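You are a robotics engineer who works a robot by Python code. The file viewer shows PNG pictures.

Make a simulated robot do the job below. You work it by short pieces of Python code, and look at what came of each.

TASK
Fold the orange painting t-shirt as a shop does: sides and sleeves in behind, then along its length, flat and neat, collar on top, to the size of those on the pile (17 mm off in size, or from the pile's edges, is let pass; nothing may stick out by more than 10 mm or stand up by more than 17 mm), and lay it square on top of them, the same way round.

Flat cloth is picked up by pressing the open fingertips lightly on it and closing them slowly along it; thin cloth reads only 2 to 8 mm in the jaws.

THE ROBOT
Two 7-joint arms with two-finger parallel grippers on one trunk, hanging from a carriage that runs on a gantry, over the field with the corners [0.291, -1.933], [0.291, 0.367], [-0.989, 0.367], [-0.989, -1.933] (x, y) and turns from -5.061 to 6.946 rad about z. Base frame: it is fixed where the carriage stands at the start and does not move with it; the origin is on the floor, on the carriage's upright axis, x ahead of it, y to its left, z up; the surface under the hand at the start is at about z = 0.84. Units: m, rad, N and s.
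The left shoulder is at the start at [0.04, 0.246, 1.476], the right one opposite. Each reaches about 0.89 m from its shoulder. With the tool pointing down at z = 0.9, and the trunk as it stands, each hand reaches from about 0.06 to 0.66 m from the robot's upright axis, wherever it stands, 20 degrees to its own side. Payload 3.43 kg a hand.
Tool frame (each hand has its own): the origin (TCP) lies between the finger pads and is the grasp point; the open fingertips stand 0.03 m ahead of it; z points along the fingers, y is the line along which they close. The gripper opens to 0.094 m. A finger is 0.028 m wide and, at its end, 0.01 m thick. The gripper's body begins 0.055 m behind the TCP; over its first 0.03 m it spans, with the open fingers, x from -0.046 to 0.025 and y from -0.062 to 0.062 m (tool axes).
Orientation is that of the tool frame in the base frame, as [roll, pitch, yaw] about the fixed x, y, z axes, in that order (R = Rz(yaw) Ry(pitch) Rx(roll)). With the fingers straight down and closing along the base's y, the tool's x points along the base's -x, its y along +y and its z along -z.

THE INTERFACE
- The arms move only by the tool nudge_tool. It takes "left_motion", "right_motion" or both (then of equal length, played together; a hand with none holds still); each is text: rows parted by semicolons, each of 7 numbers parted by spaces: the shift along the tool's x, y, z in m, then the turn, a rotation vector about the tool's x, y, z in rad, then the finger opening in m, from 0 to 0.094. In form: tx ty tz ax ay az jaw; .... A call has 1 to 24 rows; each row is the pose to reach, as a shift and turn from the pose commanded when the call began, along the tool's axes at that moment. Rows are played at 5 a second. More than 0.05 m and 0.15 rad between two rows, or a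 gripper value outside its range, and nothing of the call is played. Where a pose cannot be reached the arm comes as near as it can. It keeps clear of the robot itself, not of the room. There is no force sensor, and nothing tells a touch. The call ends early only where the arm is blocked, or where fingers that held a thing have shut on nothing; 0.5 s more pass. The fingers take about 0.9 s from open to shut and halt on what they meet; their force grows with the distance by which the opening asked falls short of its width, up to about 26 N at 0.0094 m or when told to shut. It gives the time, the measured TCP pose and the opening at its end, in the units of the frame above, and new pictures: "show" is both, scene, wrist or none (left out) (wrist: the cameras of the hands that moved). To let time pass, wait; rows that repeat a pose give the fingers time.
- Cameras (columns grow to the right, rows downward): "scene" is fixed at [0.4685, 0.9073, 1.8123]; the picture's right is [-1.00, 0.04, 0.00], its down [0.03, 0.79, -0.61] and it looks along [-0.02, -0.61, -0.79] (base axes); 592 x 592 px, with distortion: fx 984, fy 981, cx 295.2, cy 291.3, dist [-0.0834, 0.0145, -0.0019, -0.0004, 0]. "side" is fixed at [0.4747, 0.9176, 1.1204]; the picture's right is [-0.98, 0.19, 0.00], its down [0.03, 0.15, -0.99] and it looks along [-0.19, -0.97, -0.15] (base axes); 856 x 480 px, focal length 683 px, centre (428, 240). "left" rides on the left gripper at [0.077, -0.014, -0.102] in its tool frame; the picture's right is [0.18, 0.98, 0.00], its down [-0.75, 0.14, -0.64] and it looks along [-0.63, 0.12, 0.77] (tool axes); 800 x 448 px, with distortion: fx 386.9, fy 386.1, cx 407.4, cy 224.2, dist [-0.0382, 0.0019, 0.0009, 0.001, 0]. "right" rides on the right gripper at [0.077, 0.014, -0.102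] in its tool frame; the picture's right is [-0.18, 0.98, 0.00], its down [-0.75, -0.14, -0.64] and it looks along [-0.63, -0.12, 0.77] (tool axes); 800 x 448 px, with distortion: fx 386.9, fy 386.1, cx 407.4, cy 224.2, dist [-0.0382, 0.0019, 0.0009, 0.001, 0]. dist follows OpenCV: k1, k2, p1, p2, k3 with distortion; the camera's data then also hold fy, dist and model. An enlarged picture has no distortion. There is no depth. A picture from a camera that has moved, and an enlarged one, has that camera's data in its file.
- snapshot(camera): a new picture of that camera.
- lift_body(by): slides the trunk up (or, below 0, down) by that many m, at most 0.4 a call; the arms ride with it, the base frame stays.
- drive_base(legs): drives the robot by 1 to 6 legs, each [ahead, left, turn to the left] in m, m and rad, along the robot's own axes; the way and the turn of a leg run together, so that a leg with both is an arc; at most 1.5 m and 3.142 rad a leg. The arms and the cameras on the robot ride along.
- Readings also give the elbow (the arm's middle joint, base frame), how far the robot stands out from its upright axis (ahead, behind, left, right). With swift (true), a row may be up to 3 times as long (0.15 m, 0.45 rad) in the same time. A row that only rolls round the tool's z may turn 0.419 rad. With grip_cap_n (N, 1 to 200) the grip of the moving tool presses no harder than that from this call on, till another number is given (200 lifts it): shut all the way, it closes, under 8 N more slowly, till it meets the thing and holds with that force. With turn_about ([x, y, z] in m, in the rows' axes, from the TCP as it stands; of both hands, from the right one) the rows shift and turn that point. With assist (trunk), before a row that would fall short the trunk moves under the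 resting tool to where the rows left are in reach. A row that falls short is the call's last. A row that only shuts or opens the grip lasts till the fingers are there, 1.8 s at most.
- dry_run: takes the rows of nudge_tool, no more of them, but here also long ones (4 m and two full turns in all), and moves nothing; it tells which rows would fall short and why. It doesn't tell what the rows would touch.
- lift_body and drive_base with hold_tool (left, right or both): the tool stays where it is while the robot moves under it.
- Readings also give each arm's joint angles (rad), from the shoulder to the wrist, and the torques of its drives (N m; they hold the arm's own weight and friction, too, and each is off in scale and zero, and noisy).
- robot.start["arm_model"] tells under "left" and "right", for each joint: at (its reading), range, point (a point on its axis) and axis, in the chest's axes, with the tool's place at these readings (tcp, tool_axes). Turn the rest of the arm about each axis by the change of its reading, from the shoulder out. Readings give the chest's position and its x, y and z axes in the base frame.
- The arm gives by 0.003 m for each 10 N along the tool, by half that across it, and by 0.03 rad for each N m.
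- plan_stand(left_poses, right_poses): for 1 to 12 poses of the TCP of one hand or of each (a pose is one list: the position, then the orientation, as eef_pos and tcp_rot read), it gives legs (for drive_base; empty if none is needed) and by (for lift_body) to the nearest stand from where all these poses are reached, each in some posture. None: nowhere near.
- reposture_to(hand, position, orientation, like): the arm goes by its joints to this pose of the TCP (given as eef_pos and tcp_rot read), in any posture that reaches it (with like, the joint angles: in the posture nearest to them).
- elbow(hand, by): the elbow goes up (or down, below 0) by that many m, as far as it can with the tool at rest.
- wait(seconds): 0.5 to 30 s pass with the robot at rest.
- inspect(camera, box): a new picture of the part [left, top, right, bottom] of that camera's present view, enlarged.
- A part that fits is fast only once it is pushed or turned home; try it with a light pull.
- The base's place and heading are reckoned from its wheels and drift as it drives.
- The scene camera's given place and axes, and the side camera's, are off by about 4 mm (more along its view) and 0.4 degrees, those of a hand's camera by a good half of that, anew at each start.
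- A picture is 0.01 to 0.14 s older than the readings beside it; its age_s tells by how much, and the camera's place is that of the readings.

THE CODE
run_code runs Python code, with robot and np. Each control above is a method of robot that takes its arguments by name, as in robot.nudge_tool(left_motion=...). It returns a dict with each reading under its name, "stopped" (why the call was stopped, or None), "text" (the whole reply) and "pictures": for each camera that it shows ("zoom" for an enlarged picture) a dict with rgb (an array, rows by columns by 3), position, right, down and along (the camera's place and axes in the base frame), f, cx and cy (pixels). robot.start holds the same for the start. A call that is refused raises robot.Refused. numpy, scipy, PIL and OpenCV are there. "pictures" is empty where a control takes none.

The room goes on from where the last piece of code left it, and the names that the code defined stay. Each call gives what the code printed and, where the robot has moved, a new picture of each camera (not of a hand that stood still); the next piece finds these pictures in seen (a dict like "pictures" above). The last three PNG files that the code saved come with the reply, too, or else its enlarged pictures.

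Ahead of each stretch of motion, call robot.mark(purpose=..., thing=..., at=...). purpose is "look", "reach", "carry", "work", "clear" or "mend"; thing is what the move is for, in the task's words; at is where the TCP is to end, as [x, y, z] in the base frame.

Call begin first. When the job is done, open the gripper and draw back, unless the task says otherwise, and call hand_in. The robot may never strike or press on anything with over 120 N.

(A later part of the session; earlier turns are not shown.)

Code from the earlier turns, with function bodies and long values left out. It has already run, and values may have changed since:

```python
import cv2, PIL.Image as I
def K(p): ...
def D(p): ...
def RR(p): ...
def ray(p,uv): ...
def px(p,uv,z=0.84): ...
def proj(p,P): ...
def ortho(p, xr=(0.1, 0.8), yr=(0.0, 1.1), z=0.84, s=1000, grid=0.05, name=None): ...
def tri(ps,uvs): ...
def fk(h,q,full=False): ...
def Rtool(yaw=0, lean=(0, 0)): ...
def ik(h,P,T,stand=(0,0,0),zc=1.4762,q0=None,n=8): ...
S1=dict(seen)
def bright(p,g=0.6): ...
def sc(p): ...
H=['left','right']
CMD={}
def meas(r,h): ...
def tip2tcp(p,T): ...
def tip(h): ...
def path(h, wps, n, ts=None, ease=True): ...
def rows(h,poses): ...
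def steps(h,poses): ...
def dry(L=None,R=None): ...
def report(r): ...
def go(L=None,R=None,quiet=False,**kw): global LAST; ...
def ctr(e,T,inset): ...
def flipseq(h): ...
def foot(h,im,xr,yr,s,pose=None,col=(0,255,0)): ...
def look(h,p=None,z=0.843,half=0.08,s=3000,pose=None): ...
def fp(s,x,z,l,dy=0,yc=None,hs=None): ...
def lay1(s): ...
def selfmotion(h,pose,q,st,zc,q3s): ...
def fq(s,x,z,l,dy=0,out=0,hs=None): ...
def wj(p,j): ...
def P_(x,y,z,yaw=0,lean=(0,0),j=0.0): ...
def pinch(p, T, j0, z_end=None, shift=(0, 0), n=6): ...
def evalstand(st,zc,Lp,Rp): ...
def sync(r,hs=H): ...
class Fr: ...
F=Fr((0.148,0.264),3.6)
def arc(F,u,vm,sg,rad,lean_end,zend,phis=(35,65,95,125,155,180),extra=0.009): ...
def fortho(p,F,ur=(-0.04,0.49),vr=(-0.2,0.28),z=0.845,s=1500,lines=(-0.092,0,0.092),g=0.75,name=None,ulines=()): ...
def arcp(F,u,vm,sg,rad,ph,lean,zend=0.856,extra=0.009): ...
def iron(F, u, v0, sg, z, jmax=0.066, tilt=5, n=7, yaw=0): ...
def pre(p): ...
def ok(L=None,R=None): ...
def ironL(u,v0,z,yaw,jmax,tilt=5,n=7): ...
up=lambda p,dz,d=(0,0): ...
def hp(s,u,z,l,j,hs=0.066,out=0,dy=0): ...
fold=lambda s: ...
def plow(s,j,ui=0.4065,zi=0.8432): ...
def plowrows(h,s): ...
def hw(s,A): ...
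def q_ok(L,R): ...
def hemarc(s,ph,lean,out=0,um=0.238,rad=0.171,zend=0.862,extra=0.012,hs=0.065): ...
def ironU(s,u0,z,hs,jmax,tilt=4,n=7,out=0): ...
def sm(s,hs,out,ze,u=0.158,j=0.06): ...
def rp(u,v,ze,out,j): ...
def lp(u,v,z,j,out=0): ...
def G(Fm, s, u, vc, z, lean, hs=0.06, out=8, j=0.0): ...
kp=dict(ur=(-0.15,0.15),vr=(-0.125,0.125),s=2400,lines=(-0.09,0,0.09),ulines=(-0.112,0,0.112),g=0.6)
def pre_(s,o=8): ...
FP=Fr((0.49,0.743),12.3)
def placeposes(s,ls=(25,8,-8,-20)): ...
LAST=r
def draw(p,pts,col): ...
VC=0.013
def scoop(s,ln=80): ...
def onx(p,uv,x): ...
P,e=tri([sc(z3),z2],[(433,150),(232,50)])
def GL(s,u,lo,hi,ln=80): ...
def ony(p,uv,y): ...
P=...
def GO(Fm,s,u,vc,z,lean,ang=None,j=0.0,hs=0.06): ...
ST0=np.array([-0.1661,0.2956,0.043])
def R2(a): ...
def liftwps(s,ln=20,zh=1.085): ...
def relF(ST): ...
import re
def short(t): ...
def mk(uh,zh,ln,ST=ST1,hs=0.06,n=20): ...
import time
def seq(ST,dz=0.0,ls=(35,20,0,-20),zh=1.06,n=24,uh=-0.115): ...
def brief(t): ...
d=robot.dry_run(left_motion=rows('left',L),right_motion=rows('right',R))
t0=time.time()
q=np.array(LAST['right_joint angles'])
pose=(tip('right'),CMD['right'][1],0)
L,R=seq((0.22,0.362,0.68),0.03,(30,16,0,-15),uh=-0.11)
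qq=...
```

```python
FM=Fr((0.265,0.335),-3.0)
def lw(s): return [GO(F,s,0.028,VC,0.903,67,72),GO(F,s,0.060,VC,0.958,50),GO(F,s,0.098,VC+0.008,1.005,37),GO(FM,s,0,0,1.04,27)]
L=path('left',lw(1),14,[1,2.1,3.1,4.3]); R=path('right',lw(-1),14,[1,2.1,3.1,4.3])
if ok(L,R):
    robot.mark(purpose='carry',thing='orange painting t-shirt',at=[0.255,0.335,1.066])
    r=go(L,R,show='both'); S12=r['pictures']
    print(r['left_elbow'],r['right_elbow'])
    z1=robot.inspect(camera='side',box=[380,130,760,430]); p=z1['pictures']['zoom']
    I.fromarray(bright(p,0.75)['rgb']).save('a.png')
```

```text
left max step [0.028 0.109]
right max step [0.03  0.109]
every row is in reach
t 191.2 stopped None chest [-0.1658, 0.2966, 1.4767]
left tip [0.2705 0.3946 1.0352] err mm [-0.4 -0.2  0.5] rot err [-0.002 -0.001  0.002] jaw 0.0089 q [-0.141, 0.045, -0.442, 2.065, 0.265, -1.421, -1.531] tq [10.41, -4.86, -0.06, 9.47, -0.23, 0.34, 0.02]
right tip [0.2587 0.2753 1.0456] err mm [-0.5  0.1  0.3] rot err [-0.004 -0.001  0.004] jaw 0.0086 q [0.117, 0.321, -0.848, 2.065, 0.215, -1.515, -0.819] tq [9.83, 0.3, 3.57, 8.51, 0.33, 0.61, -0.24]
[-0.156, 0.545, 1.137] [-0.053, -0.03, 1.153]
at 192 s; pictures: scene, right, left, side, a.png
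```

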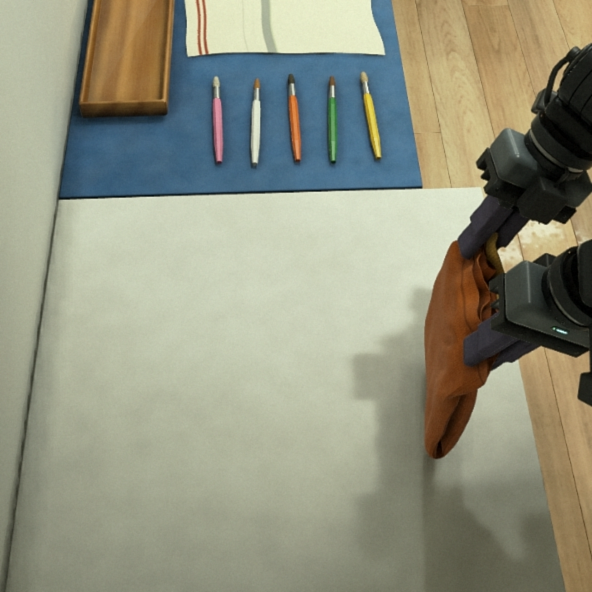

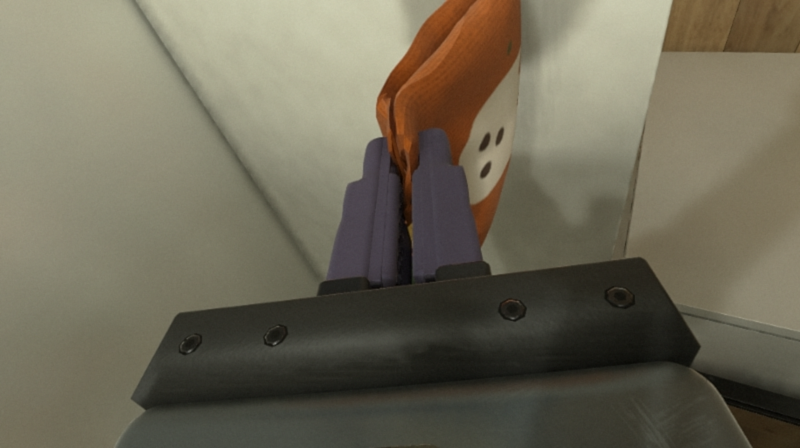

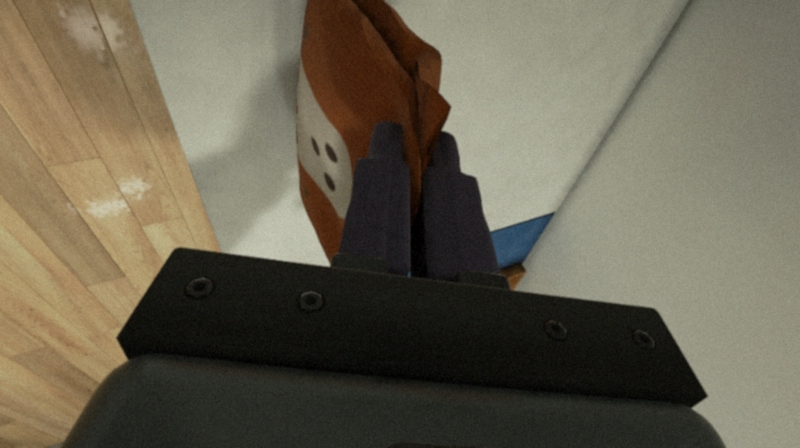

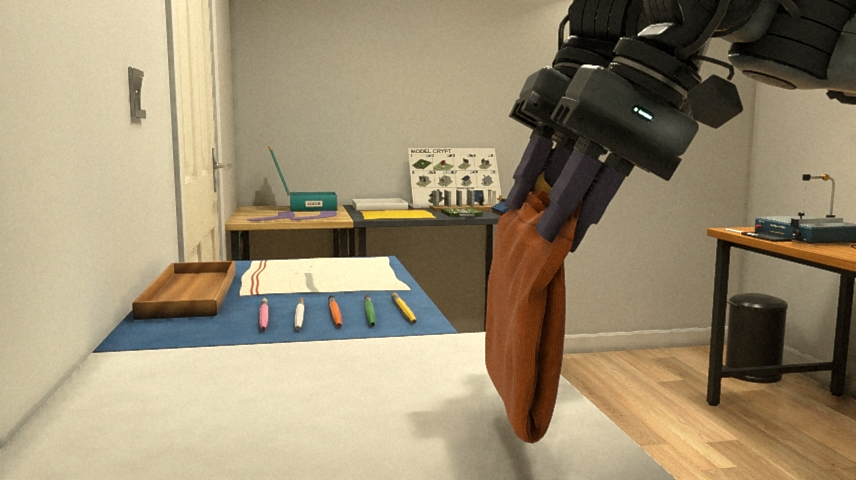

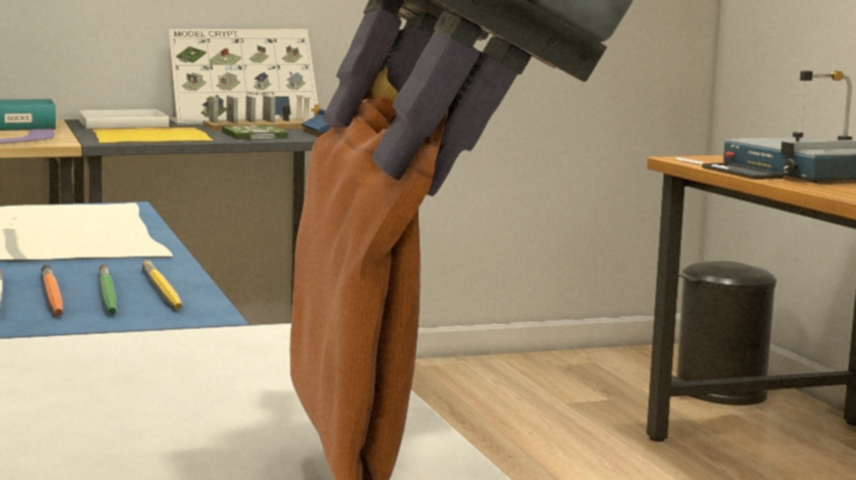

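```python
sd=S12['side']; scn=sc(S12['scene'])
P,e=tri([sd,scn],[(533,441),(437,458)]); print('bottom left corner',P.round(4),np.round(e,4),FM.uv(P[:2]))
print('tips proj side',proj(sd,[tip('left'),tip('right')]).round(0),'scene',proj(scn,[tip('left'),tip('right')]).round(0))
for y in (0.41,0.425): print(ony(sd,[(533,442),(565,330),(520,400)],y).round(4))
ST0=np.array([LAST['robot x, y, heading'][0],LAST['robot x, y, heading'][1],LAST['robot x, y, heading'][2]]); print(ST0)
def seq2(ST,dz=0.0,ls=(27,15,0,-15),zh=1.065,n=24,uh=-0.115):
    FQ=relF(ST); out=[]
    for s,h in ((1,'left'),(-1,'right')):
        wp=[GO(FQ,s,uh,0,zh-dz,ls[0]),GO(FQ,s,-0.045,0,1.0-dz,ls[1],-25),GO(FQ,s,0.008,0,0.95-dz,ls[2],-60),GO(FQ,s,0.043,0,0.892-dz,ls[3],-90)]
        out.append(path(h,wp,n,[10,15,19,24],ease=False))
    return out
for ST in ((0.22,0.362,0.68),(0.19,0.362,0.68),(0.22,0.362,0.8),(0.26,0.362,0.85),(0.18,0.362,0.6)):
  for dz in (0.0,0.03,0.05):
    L,R=seq2(ST,dz); print(ST,dz,brief(q_ok(L,R)))
q=np.array(LAST['right_joint angles'])
selfmotion('right',(tip('right'),CMD['right'][1],0),q,ST0,1.477,q[2]+np.arange(0,-1.3,-0.15))
q=np.array(LAST['left_joint angles'])
selfmotion('left',(tip('left'),CMD['left'][1],0),q,ST0,1.477,q[2]+np.arange(0,-1.5,-0.15))
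```

```text
Traceback (most recent call last):
  File "code115", line 1, in <module>
    sd=S12['side']; scn=sc(S12['scene'])
       ~~~^^^^^^^^
KeyError: 'side'
at 192 s; pictures: none, as the robot has not moved
```

```python
sd=robot.snapshot(camera='side')['pictures']['side']; scn=sc(S12['scene'])
P,e=tri([sd,scn],[(533,441),(437,458)]); print('bottom left corner',P.round(4),np.round(e,4),FM.uv(P[:2]))
print('tips proj side',proj(sd,[tip('left'),tip('right')]).round(0),'scene',proj(scn,[tip('left'),tip('right')]).round(0))
for y in (0.41,0.425): print(ony(sd,[(533,442),(565,330),(520,400)],y).round(4))
ST0=np.array(LAST['robot x, y, heading']); print(ST0)
def seq2(ST,dz=0.0,ls=(27,15,0,-15),zh=1.065,n=24,uh=-0.115):
    FQ=relF(ST); out=[]
    for s,h in ((1,'left'),(-1,'right')):
        wp=[GO(FQ,s,uh,0,zh-dz,ls[0]),GO(FQ,s,-0.045,0,1.0-dz,ls[1],-25),GO(FQ,s,0.008,0,0.95-dz,ls[2],-60),GO(FQ,s,0.043,0,0.892-dz,ls[3],-90)]
        out.append(path(h,wp,n,[10,15,19,24],ease=False))
    return out
for ST in ((0.22,0.362,0.68),(0.19,0.362,0.68),(0.22,0.362,0.8),(0.26,0.362,0.85),(0.18,0.362,0.6)):
  for dz in (0.0,0.03,0.05):
    L,R=seq2(ST,dz); print(ST,dz,brief(q_ok(L,R)))
q=np.array(LAST['right_joint angles'])
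selfmotion('right',(tip('right'),CMD['right'][1],0),q,ST0,1.477,q[2]+np.arange(0,-1.3,-0.15))
print()
q=np.array(LAST['left_joint angles'])
selfmotion('left',(tip('left'),CMD['left'][1],0),q,ST0,1.477,q[2]+np.arange(0,-1.5,-0.15))
```

```text
bottom left corner [0.2923 0.4205 0.8754] [0.0005 0.0005] [0.0227818  0.08684555]
tips proj side [[552. 241.]
 [520. 212.]] scene [[475. 354.]
 [470. 251.]]
[[0.2889 0.41   0.8694]
 [0.2639 0.41   0.9637]
 [0.301  0.41   0.9068]]
[[0.2944 0.425  0.8768]
 [0.2702 0.425  0.9684]
 [0.3061 0.425  0.9131]]
[-0.1661  0.2956  0.043 ]
(0.22, 0.362, 0.68) 0.0 r 19-24(6) would meet the 0.016
(0.22, 0.362, 0.68) 0.03 OK
(0.22, 0.362, 0.68) 0.05 OK
(0.19, 0.362, 0.68) 0.0 r 19-24(6) would meet the 0.017
(0.19, 0.362, 0.68) 0.03 OK
(0.19, 0.362, 0.68) 0.05 l 24-24(1) is stretched 0.003
(0.22, 0.362, 0.8) 0.0 r 5-24(13) would meet the 0.009
(0.22, 0.362, 0.8) 0.03 OK
(0.22, 0.362, 0.8) 0.05 l 24-24(1) is stretched 0.008
(0.26, 0.362, 0.85) 0.0 l 24-24(1) can't take tha 0.009 | r 5-24(11) would meet the 0.02
(0.26, 0.362, 0.85) 0.03 OK
(0.26, 0.362, 0.85) 0.05 OK
(0.18, 0.362, 0.6) 0.0 r 18-24(7) would meet the 0.017
(0.18, 0.362, 0.6) 0.03 OK
(0.18, 0.362, 0.6) 0.05 OK
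   [ 0.12  0.32 -0.85  2.06  0.21 -1.51 -0.81] 0.0 [-0.05 -0.03  1.15]
   [ 0.19  0.32 -1.    2.04  0.73 -1.52 -1.2 ] 0.0 [-0.03 -0.03  1.16]
   [ 0.3   0.27 -1.15  1.98  1.31 -1.55 -1.63] 0.0 [-0.   -0.01  1.16]
   [ 0.44  0.26 -1.3   1.91  1.72 -1.62 -1.89] 0.0 [0.04 0.   1.18]
   [ 0.57  0.28 -1.45  1.89  1.89 -1.71 -1.91] 0.0 [ 0.07 -0.    1.2 ]
   [ 0.7   0.29 -1.6   1.87  2.   -1.8  -1.88] 0.0 [ 0.1  -0.01  1.22]
   [ 0.82  0.28 -1.75  1.85  2.09 -1.88 -1.82] 0.0 [ 0.13 -0.    1.25]
   [ 0.94  0.26 -1.9   1.83  2.17 -1.96 -1.76] 0.0 [0.15 0.   1.27]
   [ 1.06  0.23 -2.05  1.82  2.26 -2.04 -1.69] 0.0 [0.17 0.01 1.3 ]

   [-0.14  0.04 -0.44  2.06  0.3  -1.42 -1.57] 0.0 [-0.16  0.54  1.14]
   [-0.04 -0.01 -0.59  2.    1.11 -1.42 -2.25] 0.000218 [-0.12  0.52  1.14]
   [ 0.29  0.03 -0.74  1.79  2.44 -1.63 -3.36] 0.0 [-0.02  0.54  1.16]
   [ 0.33  0.13 -0.89  1.81  2.31 -1.69 -3.07] 0.0 [-0.01  0.57  1.16]
   [ 0.4   0.22 -1.04  1.82  2.28 -1.77 -2.88] 0.0 [0.01 0.6  1.17]
   [ 0.49  0.28 -1.19  1.81  2.3  -1.84 -2.74] 0.0 [0.03 0.62 1.19]
   [ 0.59  0.33 -1.34  1.81  2.33 -1.91 -2.63] 0.0 [0.05 0.63 1.21]
   [ 0.7   0.36 -1.49  1.8   2.37 -1.97 -2.53] 0.0 [0.07 0.64 1.23]
   [ 0.8   0.37 -1.64  1.79  2.42 -2.04 -2.43] 0.0 [0.09 0.65 1.25]
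   [ 0.91  0.37 -1.79  1.79  2.47 -2.1  -2.34] 0.0 [0.11 0.65 1.27]
at 192 s; pictures: scene, side
```

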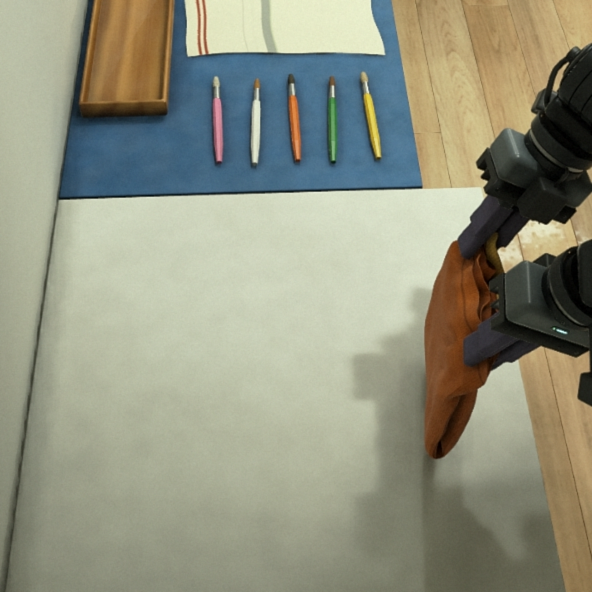

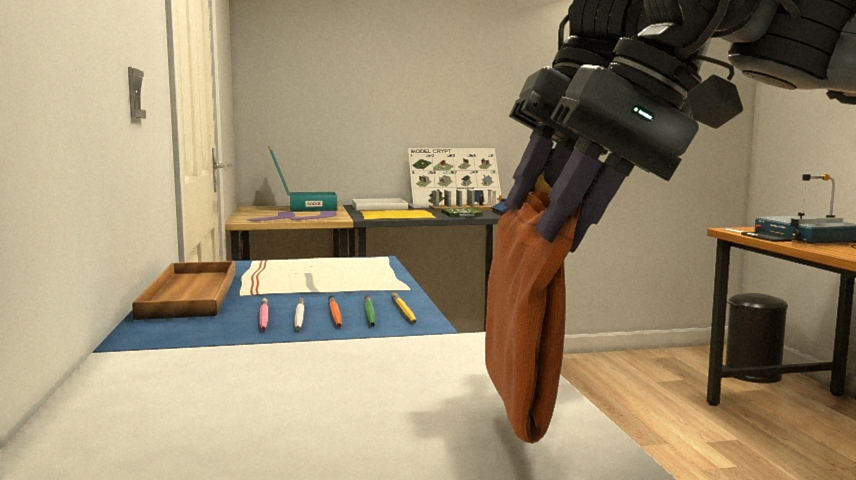

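```python
def lay(FQ,s,dz=0.0,ls=(22,18,8,-4,-15),uh=-0.143,v=0.0):
    return [GO(FQ,s,uh+0.012,v,1.036-dz,ls[1]),GO(FQ,s,-0.055,v,1.025-dz,ls[2],-22),GO(FQ,s,0.008,v,0.972-dz,ls[3],-55),GO(FQ,s,0.043,v,0.895-dz,ls[4],-90)]
def seq3(ST,dz=0.0,ls=(22,18,8,-4,-15),zh=1.062,n=24,uh=-0.143):
    FQ=relF(ST); out=[]
    for s,h in ((1,'left'),(-1,'right')):
        wp=[GO(FQ,s,uh,0,zh-dz,ls[0])]+lay(FQ,s,dz,ls,uh)
        out.append(path(h,wp,n,[10,11.5,15.5,20,24],ease=False))
    return out
for ST in ((0.22,0.362,0.68),(0.20,0.362,0.68),(0.20,0.362,0.62),(0.22,0.362,0.75),(0.18,0.362,0.6),(0.20,0.355,0.68)):
  for dz in (0.02,0.03,0.04,0.05):
    L,R=seq3(ST,dz); print(ST,dz,brief(q_ok(L,R)))
```

```text
(0.22, 0.362, 0.68) 0.02 r 18-24(7) would meet the 0.008
(0.22, 0.362, 0.68) 0.03 r 19-24(6) would meet the 0.024
(0.22, 0.362, 0.68) 0.04 l 24-24(1) can't take tha 0.02 | r 19-24(6) would meet the 0.021
(0.22, 0.362, 0.68) 0.05 r 19-24(6) would meet the 0.02
(0.2, 0.362, 0.68) 0.02 r 18-24(7) would meet the 0.01
(0.2, 0.362, 0.68) 0.03 l 24-24(1) joint 3 at its 0.011 | r 18-24(7) would meet the 0.004
(0.2, 0.362, 0.68) 0.04 r 19-24(6) would meet the 0.023
(0.2, 0.362, 0.68) 0.05 r 19-24(6) would meet the 0.021
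(0.2, 0.362, 0.62) 0.02 r 17-24(8) would meet the 0.009
(0.2, 0.362, 0.62) 0.03 r 18-24(7) would meet the 0.023
(0.2, 0.362, 0.62) 0.04 r 18-24(7) would meet the 0.02
(0.2, 0.362, 0.62) 0.05 r 18-24(7) would meet the 0.02
(0.22, 0.362, 0.75) 0.02 r 19-24(6) would meet the 0.009
(0.22, 0.362, 0.75) 0.03 l 24-24(1) joint 3 at its 0.012 | r 19-24(6) would meet the 0.004
(0.22, 0.362, 0.75) 0.04 r 20-24(5) would meet the 0.022
(0.22, 0.362, 0.75) 0.05 OK
(0.18, 0.362, 0.6) 0.02 r 17-24(8) would meet the 0.017
(0.18, 0.362, 0.6) 0.03 r 17-24(8) would meet the 0.01
(0.18, 0.362, 0.6) 0.04 r 17-24(8) would meet the 0.007
(0.18, 0.362, 0.6) 0.05 r 17-24(8) would meet the 0.007
(0.2, 0.355, 0.68) 0.02 r 18-24(7) would meet the 0.017
(0.2, 0.355, 0.68) 0.03 r 18-24(7) would meet the 0.01
(0.2, 0.355, 0.68) 0.04 r 18-24(7) would meet the 0.009
(0.2, 0.355, 0.68) 0.05 r 18-24(7) would meet the 0.009
at 192 s; pictures: scene, side
```

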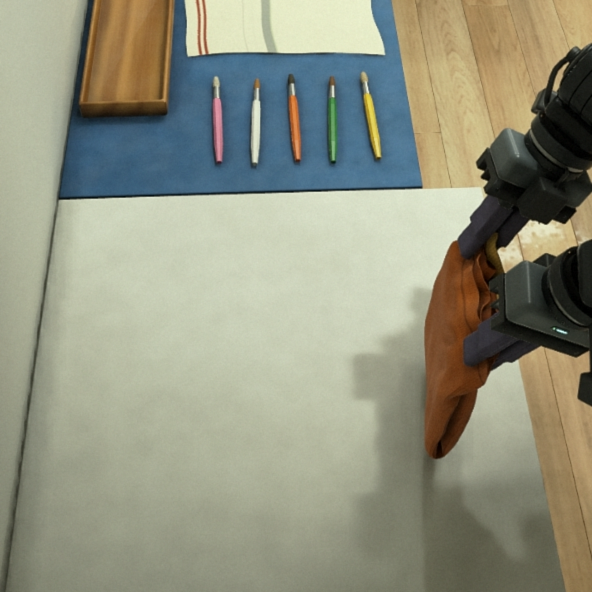

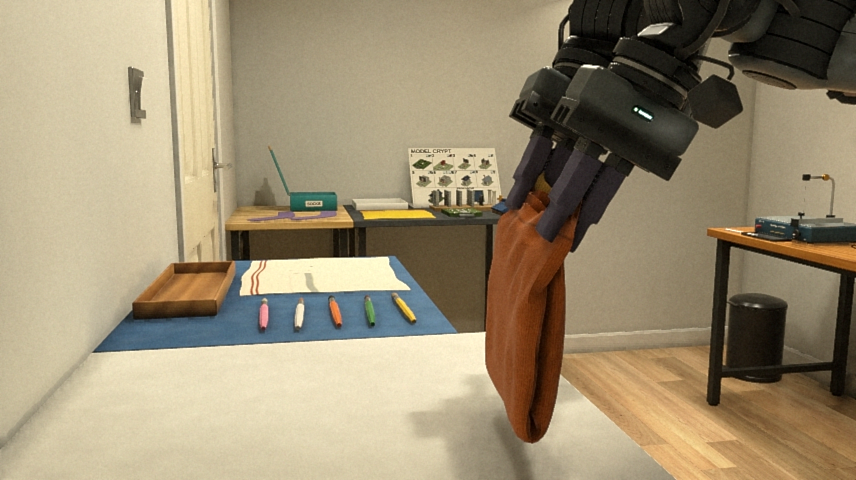

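```python
def lay(FQ,s,dz=0.0,ls=(22,18,8,-4,-15),uh=-0.143,v=0.0):
    return [GO(FQ,s,uh+0.012,v,1.036-dz,ls[1]),GO(FQ,s,-0.058,v,1.018-dz,ls[2],-22),GO(FQ,s,0.006,v,0.964-dz,ls[3],-55),GO(FQ,s,0.043,v,0.895-dz,ls[4],-90)]
t0=time.time()
for ls in ((22,20,12,0,-15),(27,26,20,5,-15),(30,30,26,10,-12)):
  for ST in ((0.22,0.362,0.68),(0.22,0.362,0.76),(0.25,0.362,0.76),(0.25,0.362,0.84),(0.28,0.362,0.84),(0.28,0.362,0.92)):
    o=[]
    for dz in (0.02,0.035,0.05,0.065):
        L,R=seq3(ST,dz,ls,uh=-0.122-0.001*ls[0]); b=brief(q_ok(L,R)); o.append(re.sub(r'\(\d+\) (\w+)[^|]*',r'\1',b))
    print(ls,ST,o)
print(time.time()-t0)
```

```text
(22, 20, 12, 0, -15) (0.22, 0.362, 0.68) ['r 20-24would', 'OK', 'OK', 'OK']
(22, 20, 12, 0, -15) (0.22, 0.362, 0.76) ['OK', 'OK', 'OK', 'l 24-24is']
(22, 20, 12, 0, -15) (0.25, 0.362, 0.76) ['r 21-24would', 'OK', 'OK', 'OK']
(22, 20, 12, 0, -15) (0.25, 0.362, 0.84) ['OK', 'OK', 'OK', 'OK']
(22, 20, 12, 0, -15) (0.28, 0.362, 0.84) ['r 22-22would', 'OK', 'OK', 'OK']
(22, 20, 12, 0, -15) (0.28, 0.362, 0.92) ['r 22-22would', 'OK', 'OK', 'OK']
(27, 26, 20, 5, -15) (0.22, 0.362, 0.68) ['OK', 'OK', 'OK', 'OK']
(27, 26, 20, 5, -15) (0.22, 0.362, 0.76) ['OK', 'OK', 'OK', 'l 24-24is']
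(27, 26, 20, 5, -15) (0.25, 0.362, 0.76) ['OK', 'OK', 'OK', 'OK']
(27, 26, 20, 5, -15) (0.25, 0.362, 0.84) ['r 23-23would', 'OK', 'OK', 'l 24-24is']
(27, 26, 20, 5, -15) (0.28, 0.362, 0.84) ['r 23-23would', 'OK', 'OK', 'OK']
(27, 26, 20, 5, -15) (0.28, 0.362, 0.92) ['r 23-23would', 'OK', 'OK', 'OK']
(30, 30, 26, 10, -12) (0.22, 0.362, 0.68) ['OK', 'OK', 'OK', 'OK']
(30, 30, 26, 10, -12) (0.22, 0.362, 0.76) ['OK', 'OK', 'OK', 'OK']
(30, 30, 26, 10, -12) (0.25, 0.362, 0.76) ['OK', 'OK', 'OK', 'OK']
(30, 30, 26, 10, -12) (0.25, 0.362, 0.84) ['r 24-24would', 'OK', 'OK', 'OK']
(30, 30, 26, 10, -12) (0.28, 0.362, 0.84) ['r 23-23would', 'OK', 'OK', 'OK']
(30, 30, 26, 10, -12) (0.28, 0.362, 0.92) ['r 10-24joint', 'r 24-24would', 'OK', 'OK']
16.827358961105347
at 192 s; pictures: scene, side
```

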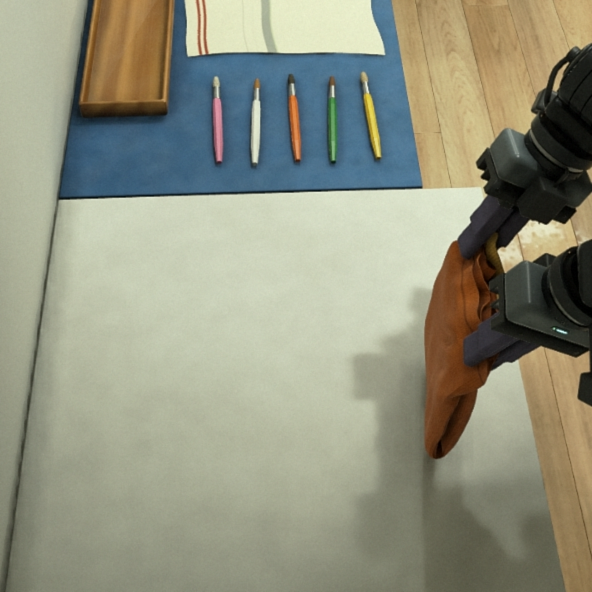

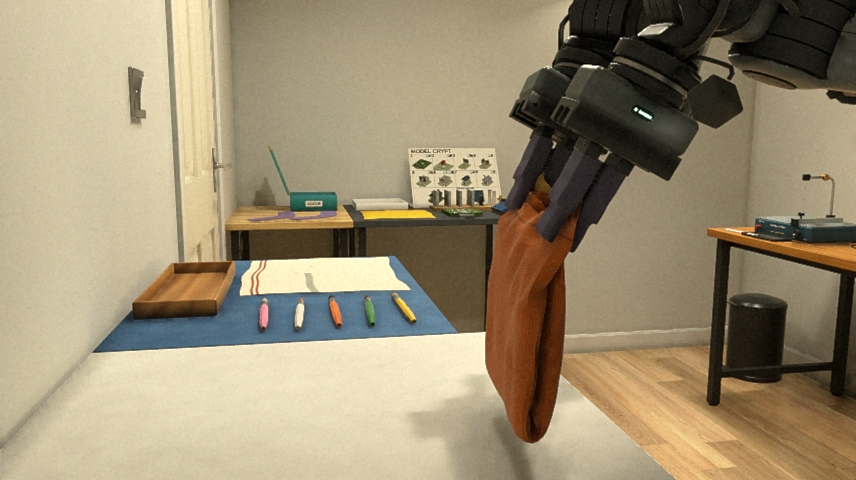

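```python
ST1=np.array([0.235,0.362,0.74]); LS=(24,22,15,2,-18); DZ=0.045; UH=-0.146
for zh in (1.062,1.07,1.08):
    L,R=seq3(ST1,DZ,LS,zh=zh,uh=UH); print(zh,brief(q_ok(L,R)))
cam=np.array([0.4747,0.9176,1.1204])
for k in range(13):
    S=globals().get('S%d'%k)
    if not isinstance(S,dict): continue
    for c,p in S.items():
        if c in('left','right') and isinstance(p,dict):
            uv=proj(p,[cam,[0.4747,0.9176,0.9]])
            if ((uv>0).all(1)&(uv[:,0]<800)&(uv[:,1]<448)).any(): print(k,c,uv.round(0))
print(kp)
```

```text
1.062 OK
1.07 OK
1.08 OK
0 left [[945. 457.]
 [767. 264.]]
1 left [[667. 403.]
 [556. 185.]]
3 right [[615. 556.]
 [670. 444.]]
8 left [[-1000. -1000.]
 [  730.   415.]]
10 right [[231. 521.]
 [287. 400.]]
11 right [[305. 308.]
 [391. 279.]]
12 right [[362. 465.]
 [415. 352.]]
{'ur': (-0.15, 0.15), 'vr': (-0.125, 0.125), 's': 2400, 'lines': (-0.09, 0, 0.09), 'ulines': (-0.112, 0, 0.112), 'g': 0.6}
at 192 s; pictures: scene, side
```

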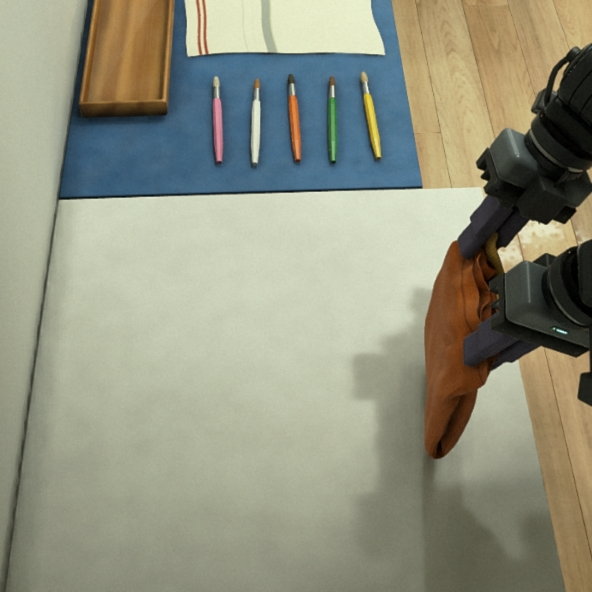

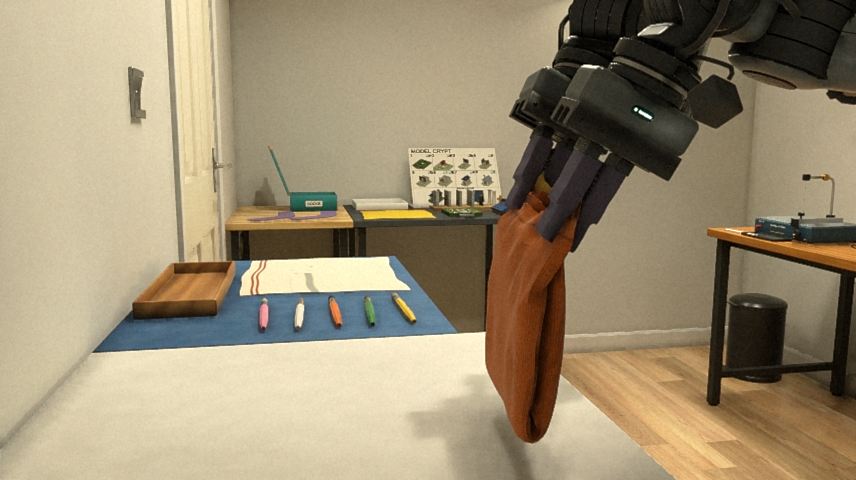

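```python
for nm,(k,c) in zip('abc',((1,'left'),(0,'left'),(11,'right'))):
    p=globals()['S%d'%k][c]; im=np.ascontiguousarray(bright(p,0.7)['rgb']).copy()
    uv=proj(p,[[0.4747,0.9176,z] for z in np.arange(0.84,1.125,0.04)])
    for a in uv: cv2.circle(im,(int(a[0]),int(a[1])),3,(255,0,0),1)
    I.fromarray(im).save(nm+'.png')
```

```text
at 192 s; pictures: a.png, b.png, c.png
```

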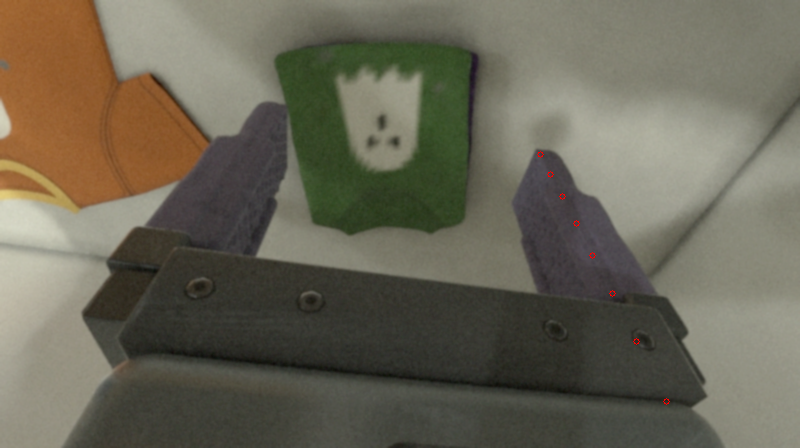

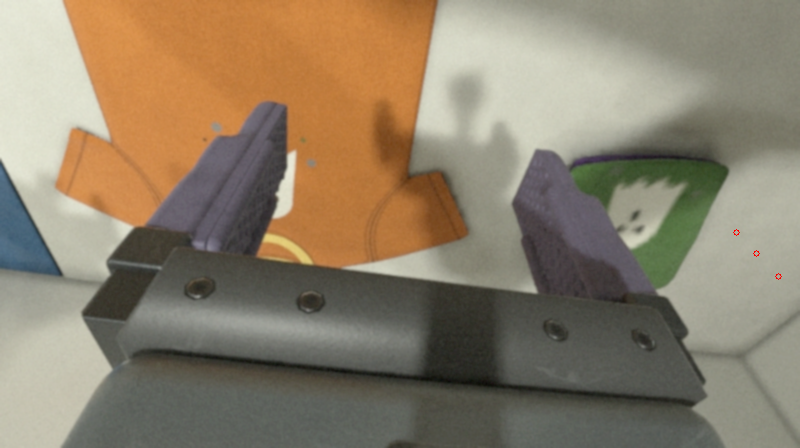

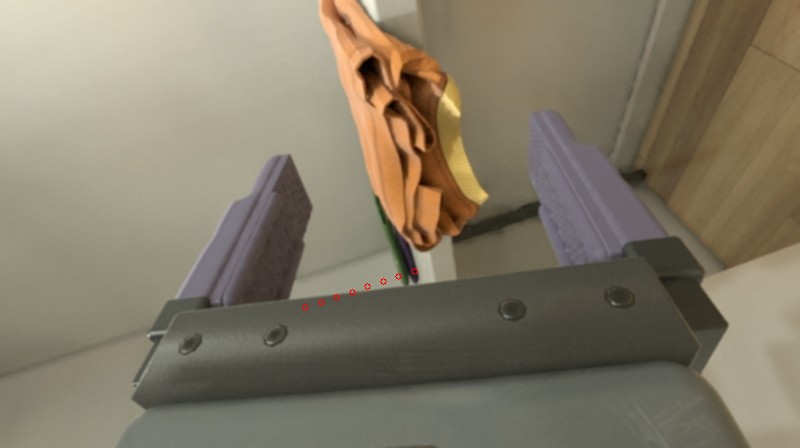

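```python
FQ=relF(ST1)
L=path('left',[GO(FQ,1,UH,0,1.03,LS[0])],12); R=path('right',[GO(FQ,-1,UH,0,1.03,LS[0])],12)
if ok(L,R):
    robot.mark(purpose='carry',thing='orange painting t-shirt',at=[0.335,0.71,1.10])
    r=go(L,R)
    if not r['stopped']:
        L=path('left',lay(FQ,1,DZ,LS,UH),20,[3,8,13,18]); R=path('right',lay(FQ,-1,DZ,LS,UH),20,[3,8,13,18]); print(ok(L,R))
        print(r['left_elbow'],r['right_elbow'],r['stands out'])
```

```text
left max step [0.02  0.048]
right max step [0.025 0.048]
every row is in reach
t 197.5 stopped None chest [-0.1658, 0.2964, 1.4767]
left tip [0.1739 0.5433 1.024 ] err mm [-0.8 -0.4 -0.6] rot err [-0.005 -0.001  0.002] jaw 0.0089 q [-0.005, 1.082, -0.457, 2.211, -1.007, -0.538, -0.108] tq [11.86, 12.03, 5.33, 6.21, 0.85, 0.05, 0.07]
right tip [0.1144 0.4392 1.0354] err mm [-0.2 -0.6 -0. ] rot err [-0.002  0.003  0.003] jaw 0.0086 q [0.454, -0.019, -1.497, 1.784, 0.049, -1.887, 0.351] tq [9.35, -7.33, 5.02, 7.85, 0.35, 0.14, -0.2]
left max step [0.021 0.066]
right max step [0.023 0.066]
every row is in reach
True
[-0.121, 0.838, 1.305] [0.033, 0.096, 1.174] [0.38, 0.09, 0.62, 0.3]
at 198 s; pictures: scene, right, left, side
```

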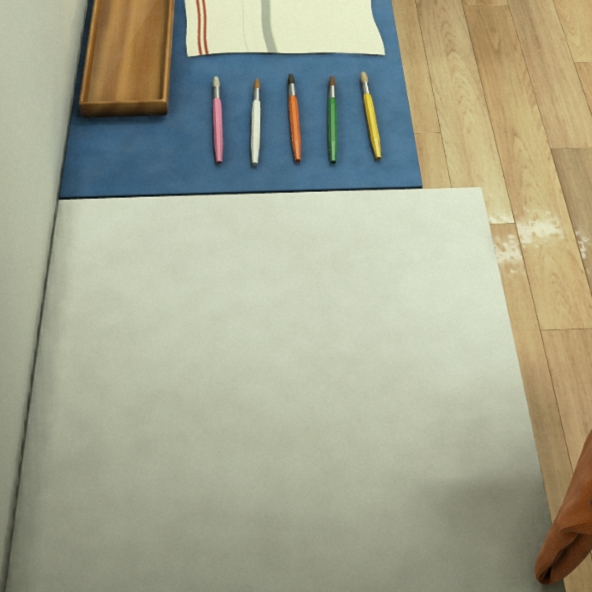

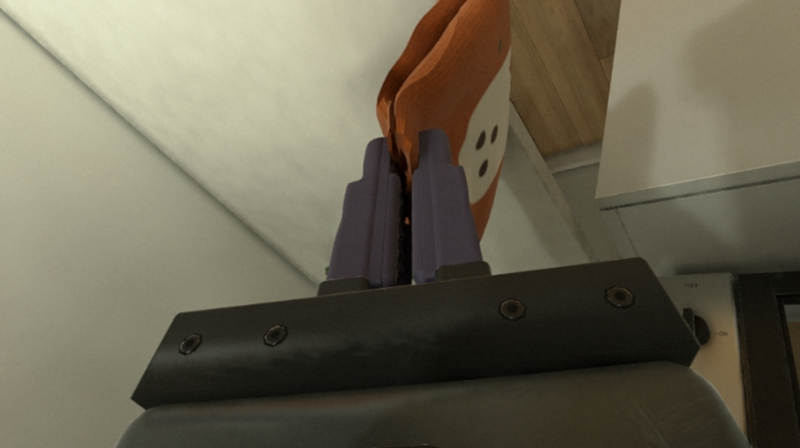

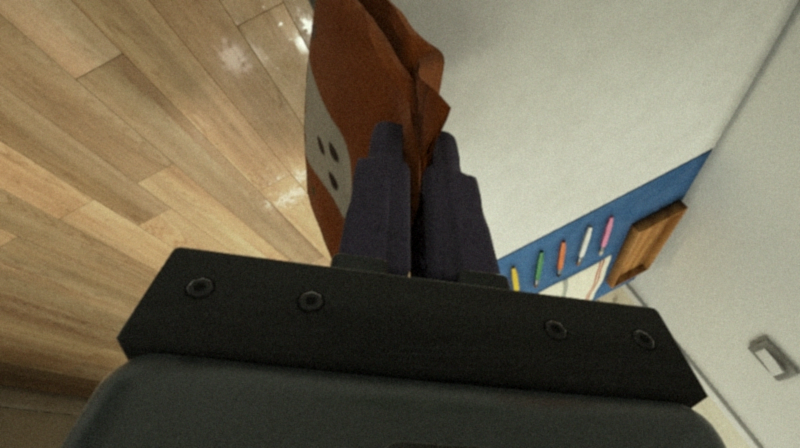

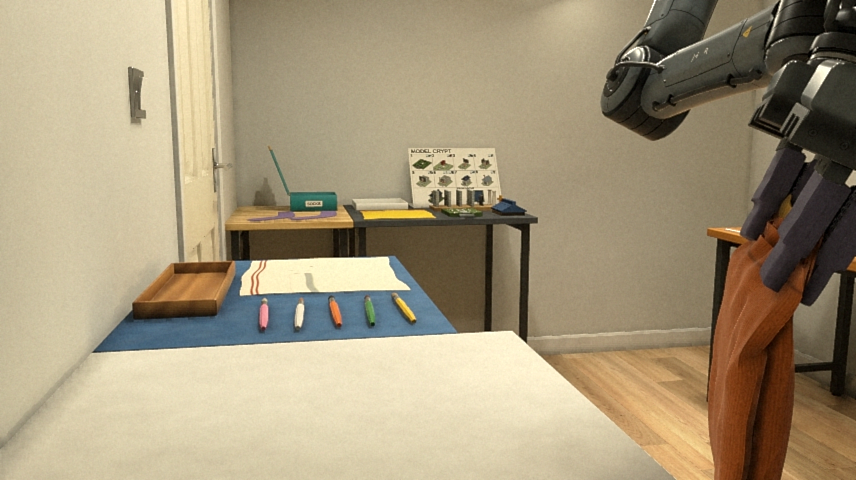

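```python
pa=S12['right']; pb=seen['right']; S13=dict(seen)
def plane(p,a,b):
    d=ray(p,[a,b]); n=np.cross(d[0],d[1]); n/=np.linalg.norm(n); return n,n@p['position']
n1,c1=plane(pa,(690,306),(798,324))
for uv in ((599,199),(798,168)):
    d=ray(pb,[uv])[0]; t=(c1-n1@pb['position'])/(n1@d); print('counter edge',(pb['position']+t*d).round(3))
print(pb['position'])
for z in (0.8,0.85,0.9):
    print(z,px(pb,[(599,199),(798,168),(660,277),(733,275),(798,273)],z).round(3).tolist())
print('ray slopes',(ray(pb,[(745,446),(798,446)])).round(2))
I.fromarray(bright(pb,0.6)['rgb'][150:,560:]).resize((720,894)).save('a.png')
```

```text
counter edge [0.141 0.681 0.808]
counter edge [-0.022  0.729  0.763]
[0.0159 0.3846 1.1402]
0.8 [[0.144, 0.689, 0.8], [-0.018, 0.695, 0.8], [0.118, 0.836, 0.8], [0.046, 0.84, 0.8], [-0.009, 0.843, 0.8]]
0.85 [[0.125, 0.644, 0.85], [-0.013, 0.649, 0.85], [0.103, 0.77, 0.85], [0.041, 0.773, 0.85], [-0.006, 0.776, 0.85]]
0.9 [[0.106, 0.599, 0.9], [-0.008, 0.604, 0.9], [0.088, 0.703, 0.9], [0.037, 0.706, 0.9], [-0.002, 0.708, 0.9]]
ray slopes [[ 0.11  1.39 -0.47]
 [-0.    1.49 -0.52]]
at 198 s; pictures: a.png
```

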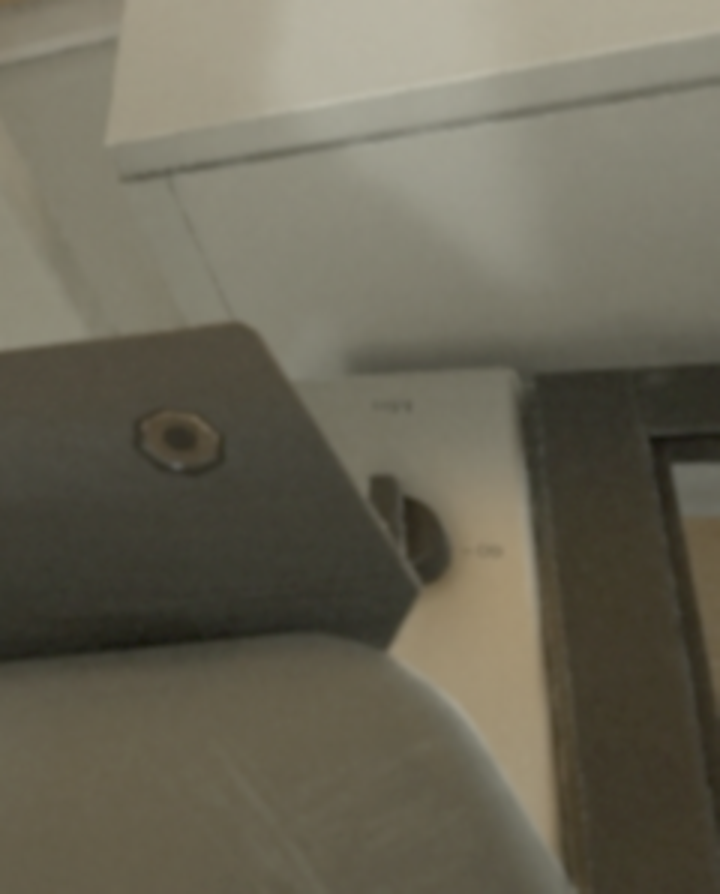

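```python
robot.mark(purpose='carry',thing='orange painting t-shirt',at=[0.335,0.71,1.10])
r=robot.lift_body(by=DZ); print(r['stopped'],r['chest position'])
st=np.array(r['robot x, y, heading']); th=ST1[2]-st[2]
d=R2(-st[2]-th/2)@(ST1[:2]-st[:2])/(np.sin(th/2)/(th/2)); print(d,th)
r=robot.drive_base(legs=[[float(d[0]),float(d[1]),float(th)]])
print(r['text']); sync(r); LAST=r
for h in H: print(h,FP.uv(tip(h)[:2]).round(4),tip(h)[2].round(4))
```

```text
None [-0.1658, 0.2966, 1.5212]
[ 0.40422119 -0.09355615] 0.697
time: 202.7
left_eef_pos: [0.3397, 0.7749, 1.0969]
left_tcp_rot: [2.723, 0.127, 1.721]
left_grip_width: 0.0087
left_joint angles: [0.012, 1.077, -0.461, 2.211, -1.03, -0.541, -0.098]
left_joint torques: [11.65, 12.41, 5.38, 5.68, 0.96, 0.15, 0.13]
left_elbow: [-0.061, 0.813, 1.349]
right_eef_pos: [0.3608, 0.6482, 1.1081]
right_tcp_rot: [-2.723, 0.126, -1.304]
right_grip_width: 0.0086
right_joint angles: [0.454, -0.019, -1.497, 1.785, 0.054, -1.888, 0.347]
right_joint torques: [10.34, -7.28, 4.69, 7.59, 0.37, 0.06, -0.23]
right_elbow: [0.527, 0.338, 1.218]
trunk travel left (down, up): [-0.754, 0.027]
robot x, y, heading: [0.2462, 0.3656, 0.728]
stands out: [0.38, 0.09, 0.62, 0.3]
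chest position: [0.2465, 0.366, 1.5212]
chest axes: [[0.7441, 0.6681, 0.0], [-0.6681, 0.7441, 0.0], [-0.0001, 0.0, 1.0]]
left [-0.1281  0.0589] 1.0697
right [-0.1344 -0.061 ] 1.0809
at 203 s; pictures: scene, right, left, side
```

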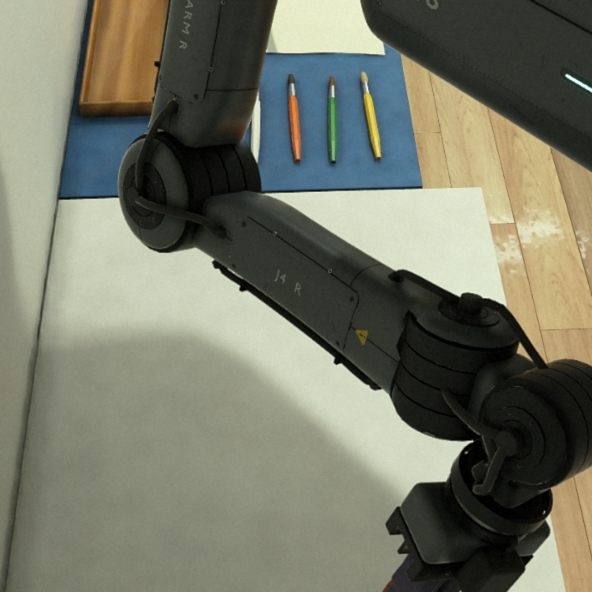

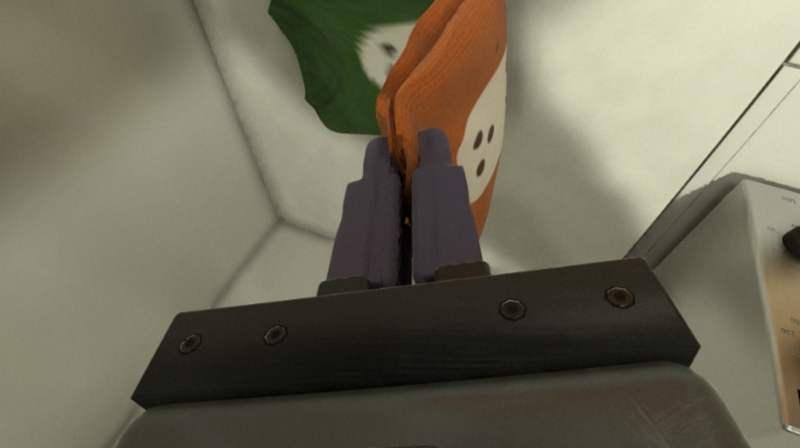

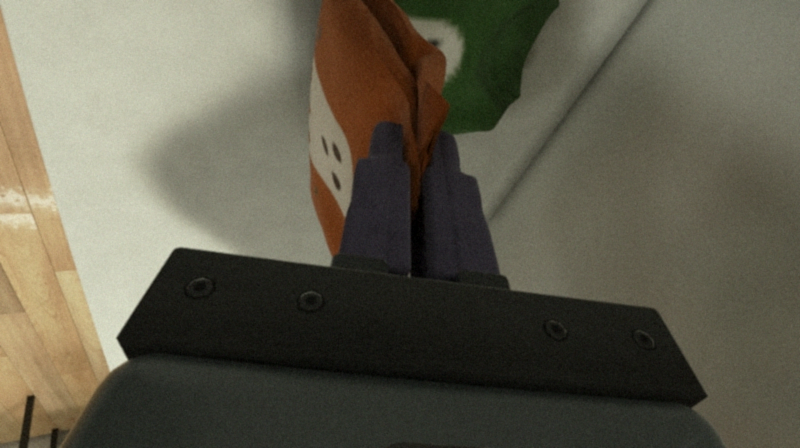

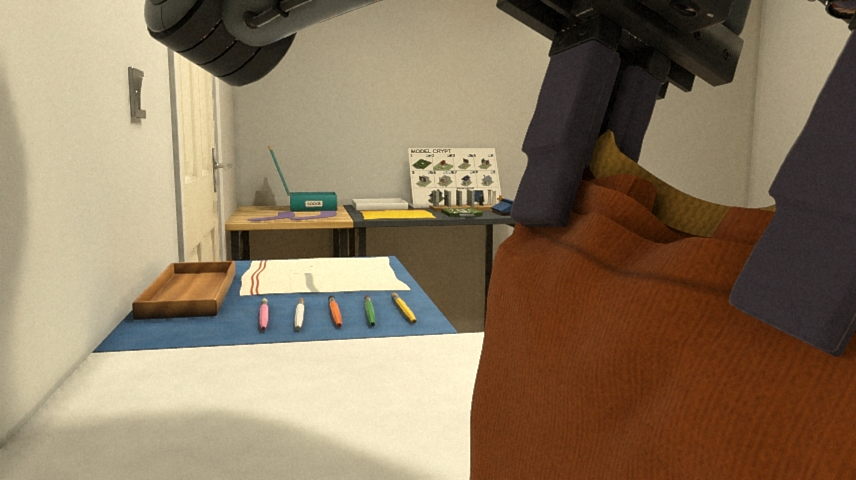

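```python
S14=dict(seen)
for z in (0.872,):
    a=fortho(S14['left'],FP,z=z,**kp); b=fortho(S14['right'],FP,z=z,**kp)
    I.fromarray(np.hstack([a,b])).save('a.png')
c=fortho(S1['left'],FP,z=0.872,**kp); I.fromarray(c).save('b.png')
l=bright(S14['left'],0.55)['rgb'][0:160,380:600]; r_=bright(S14['right'],0.55)['rgb'][0:160,240:460]
I.fromarray(np.hstack([cv2.resize(l,None,fx=3.5,fy=3.5,interpolation=cv2.INTER_CUBIC),cv2.resize(r_,None,fx=3.5,fy=3.5,interpolation=cv2.INTER_CUBIC)])).save('c.png')
```

```text
at 203 s; pictures: a.png, b.png, c.png
```

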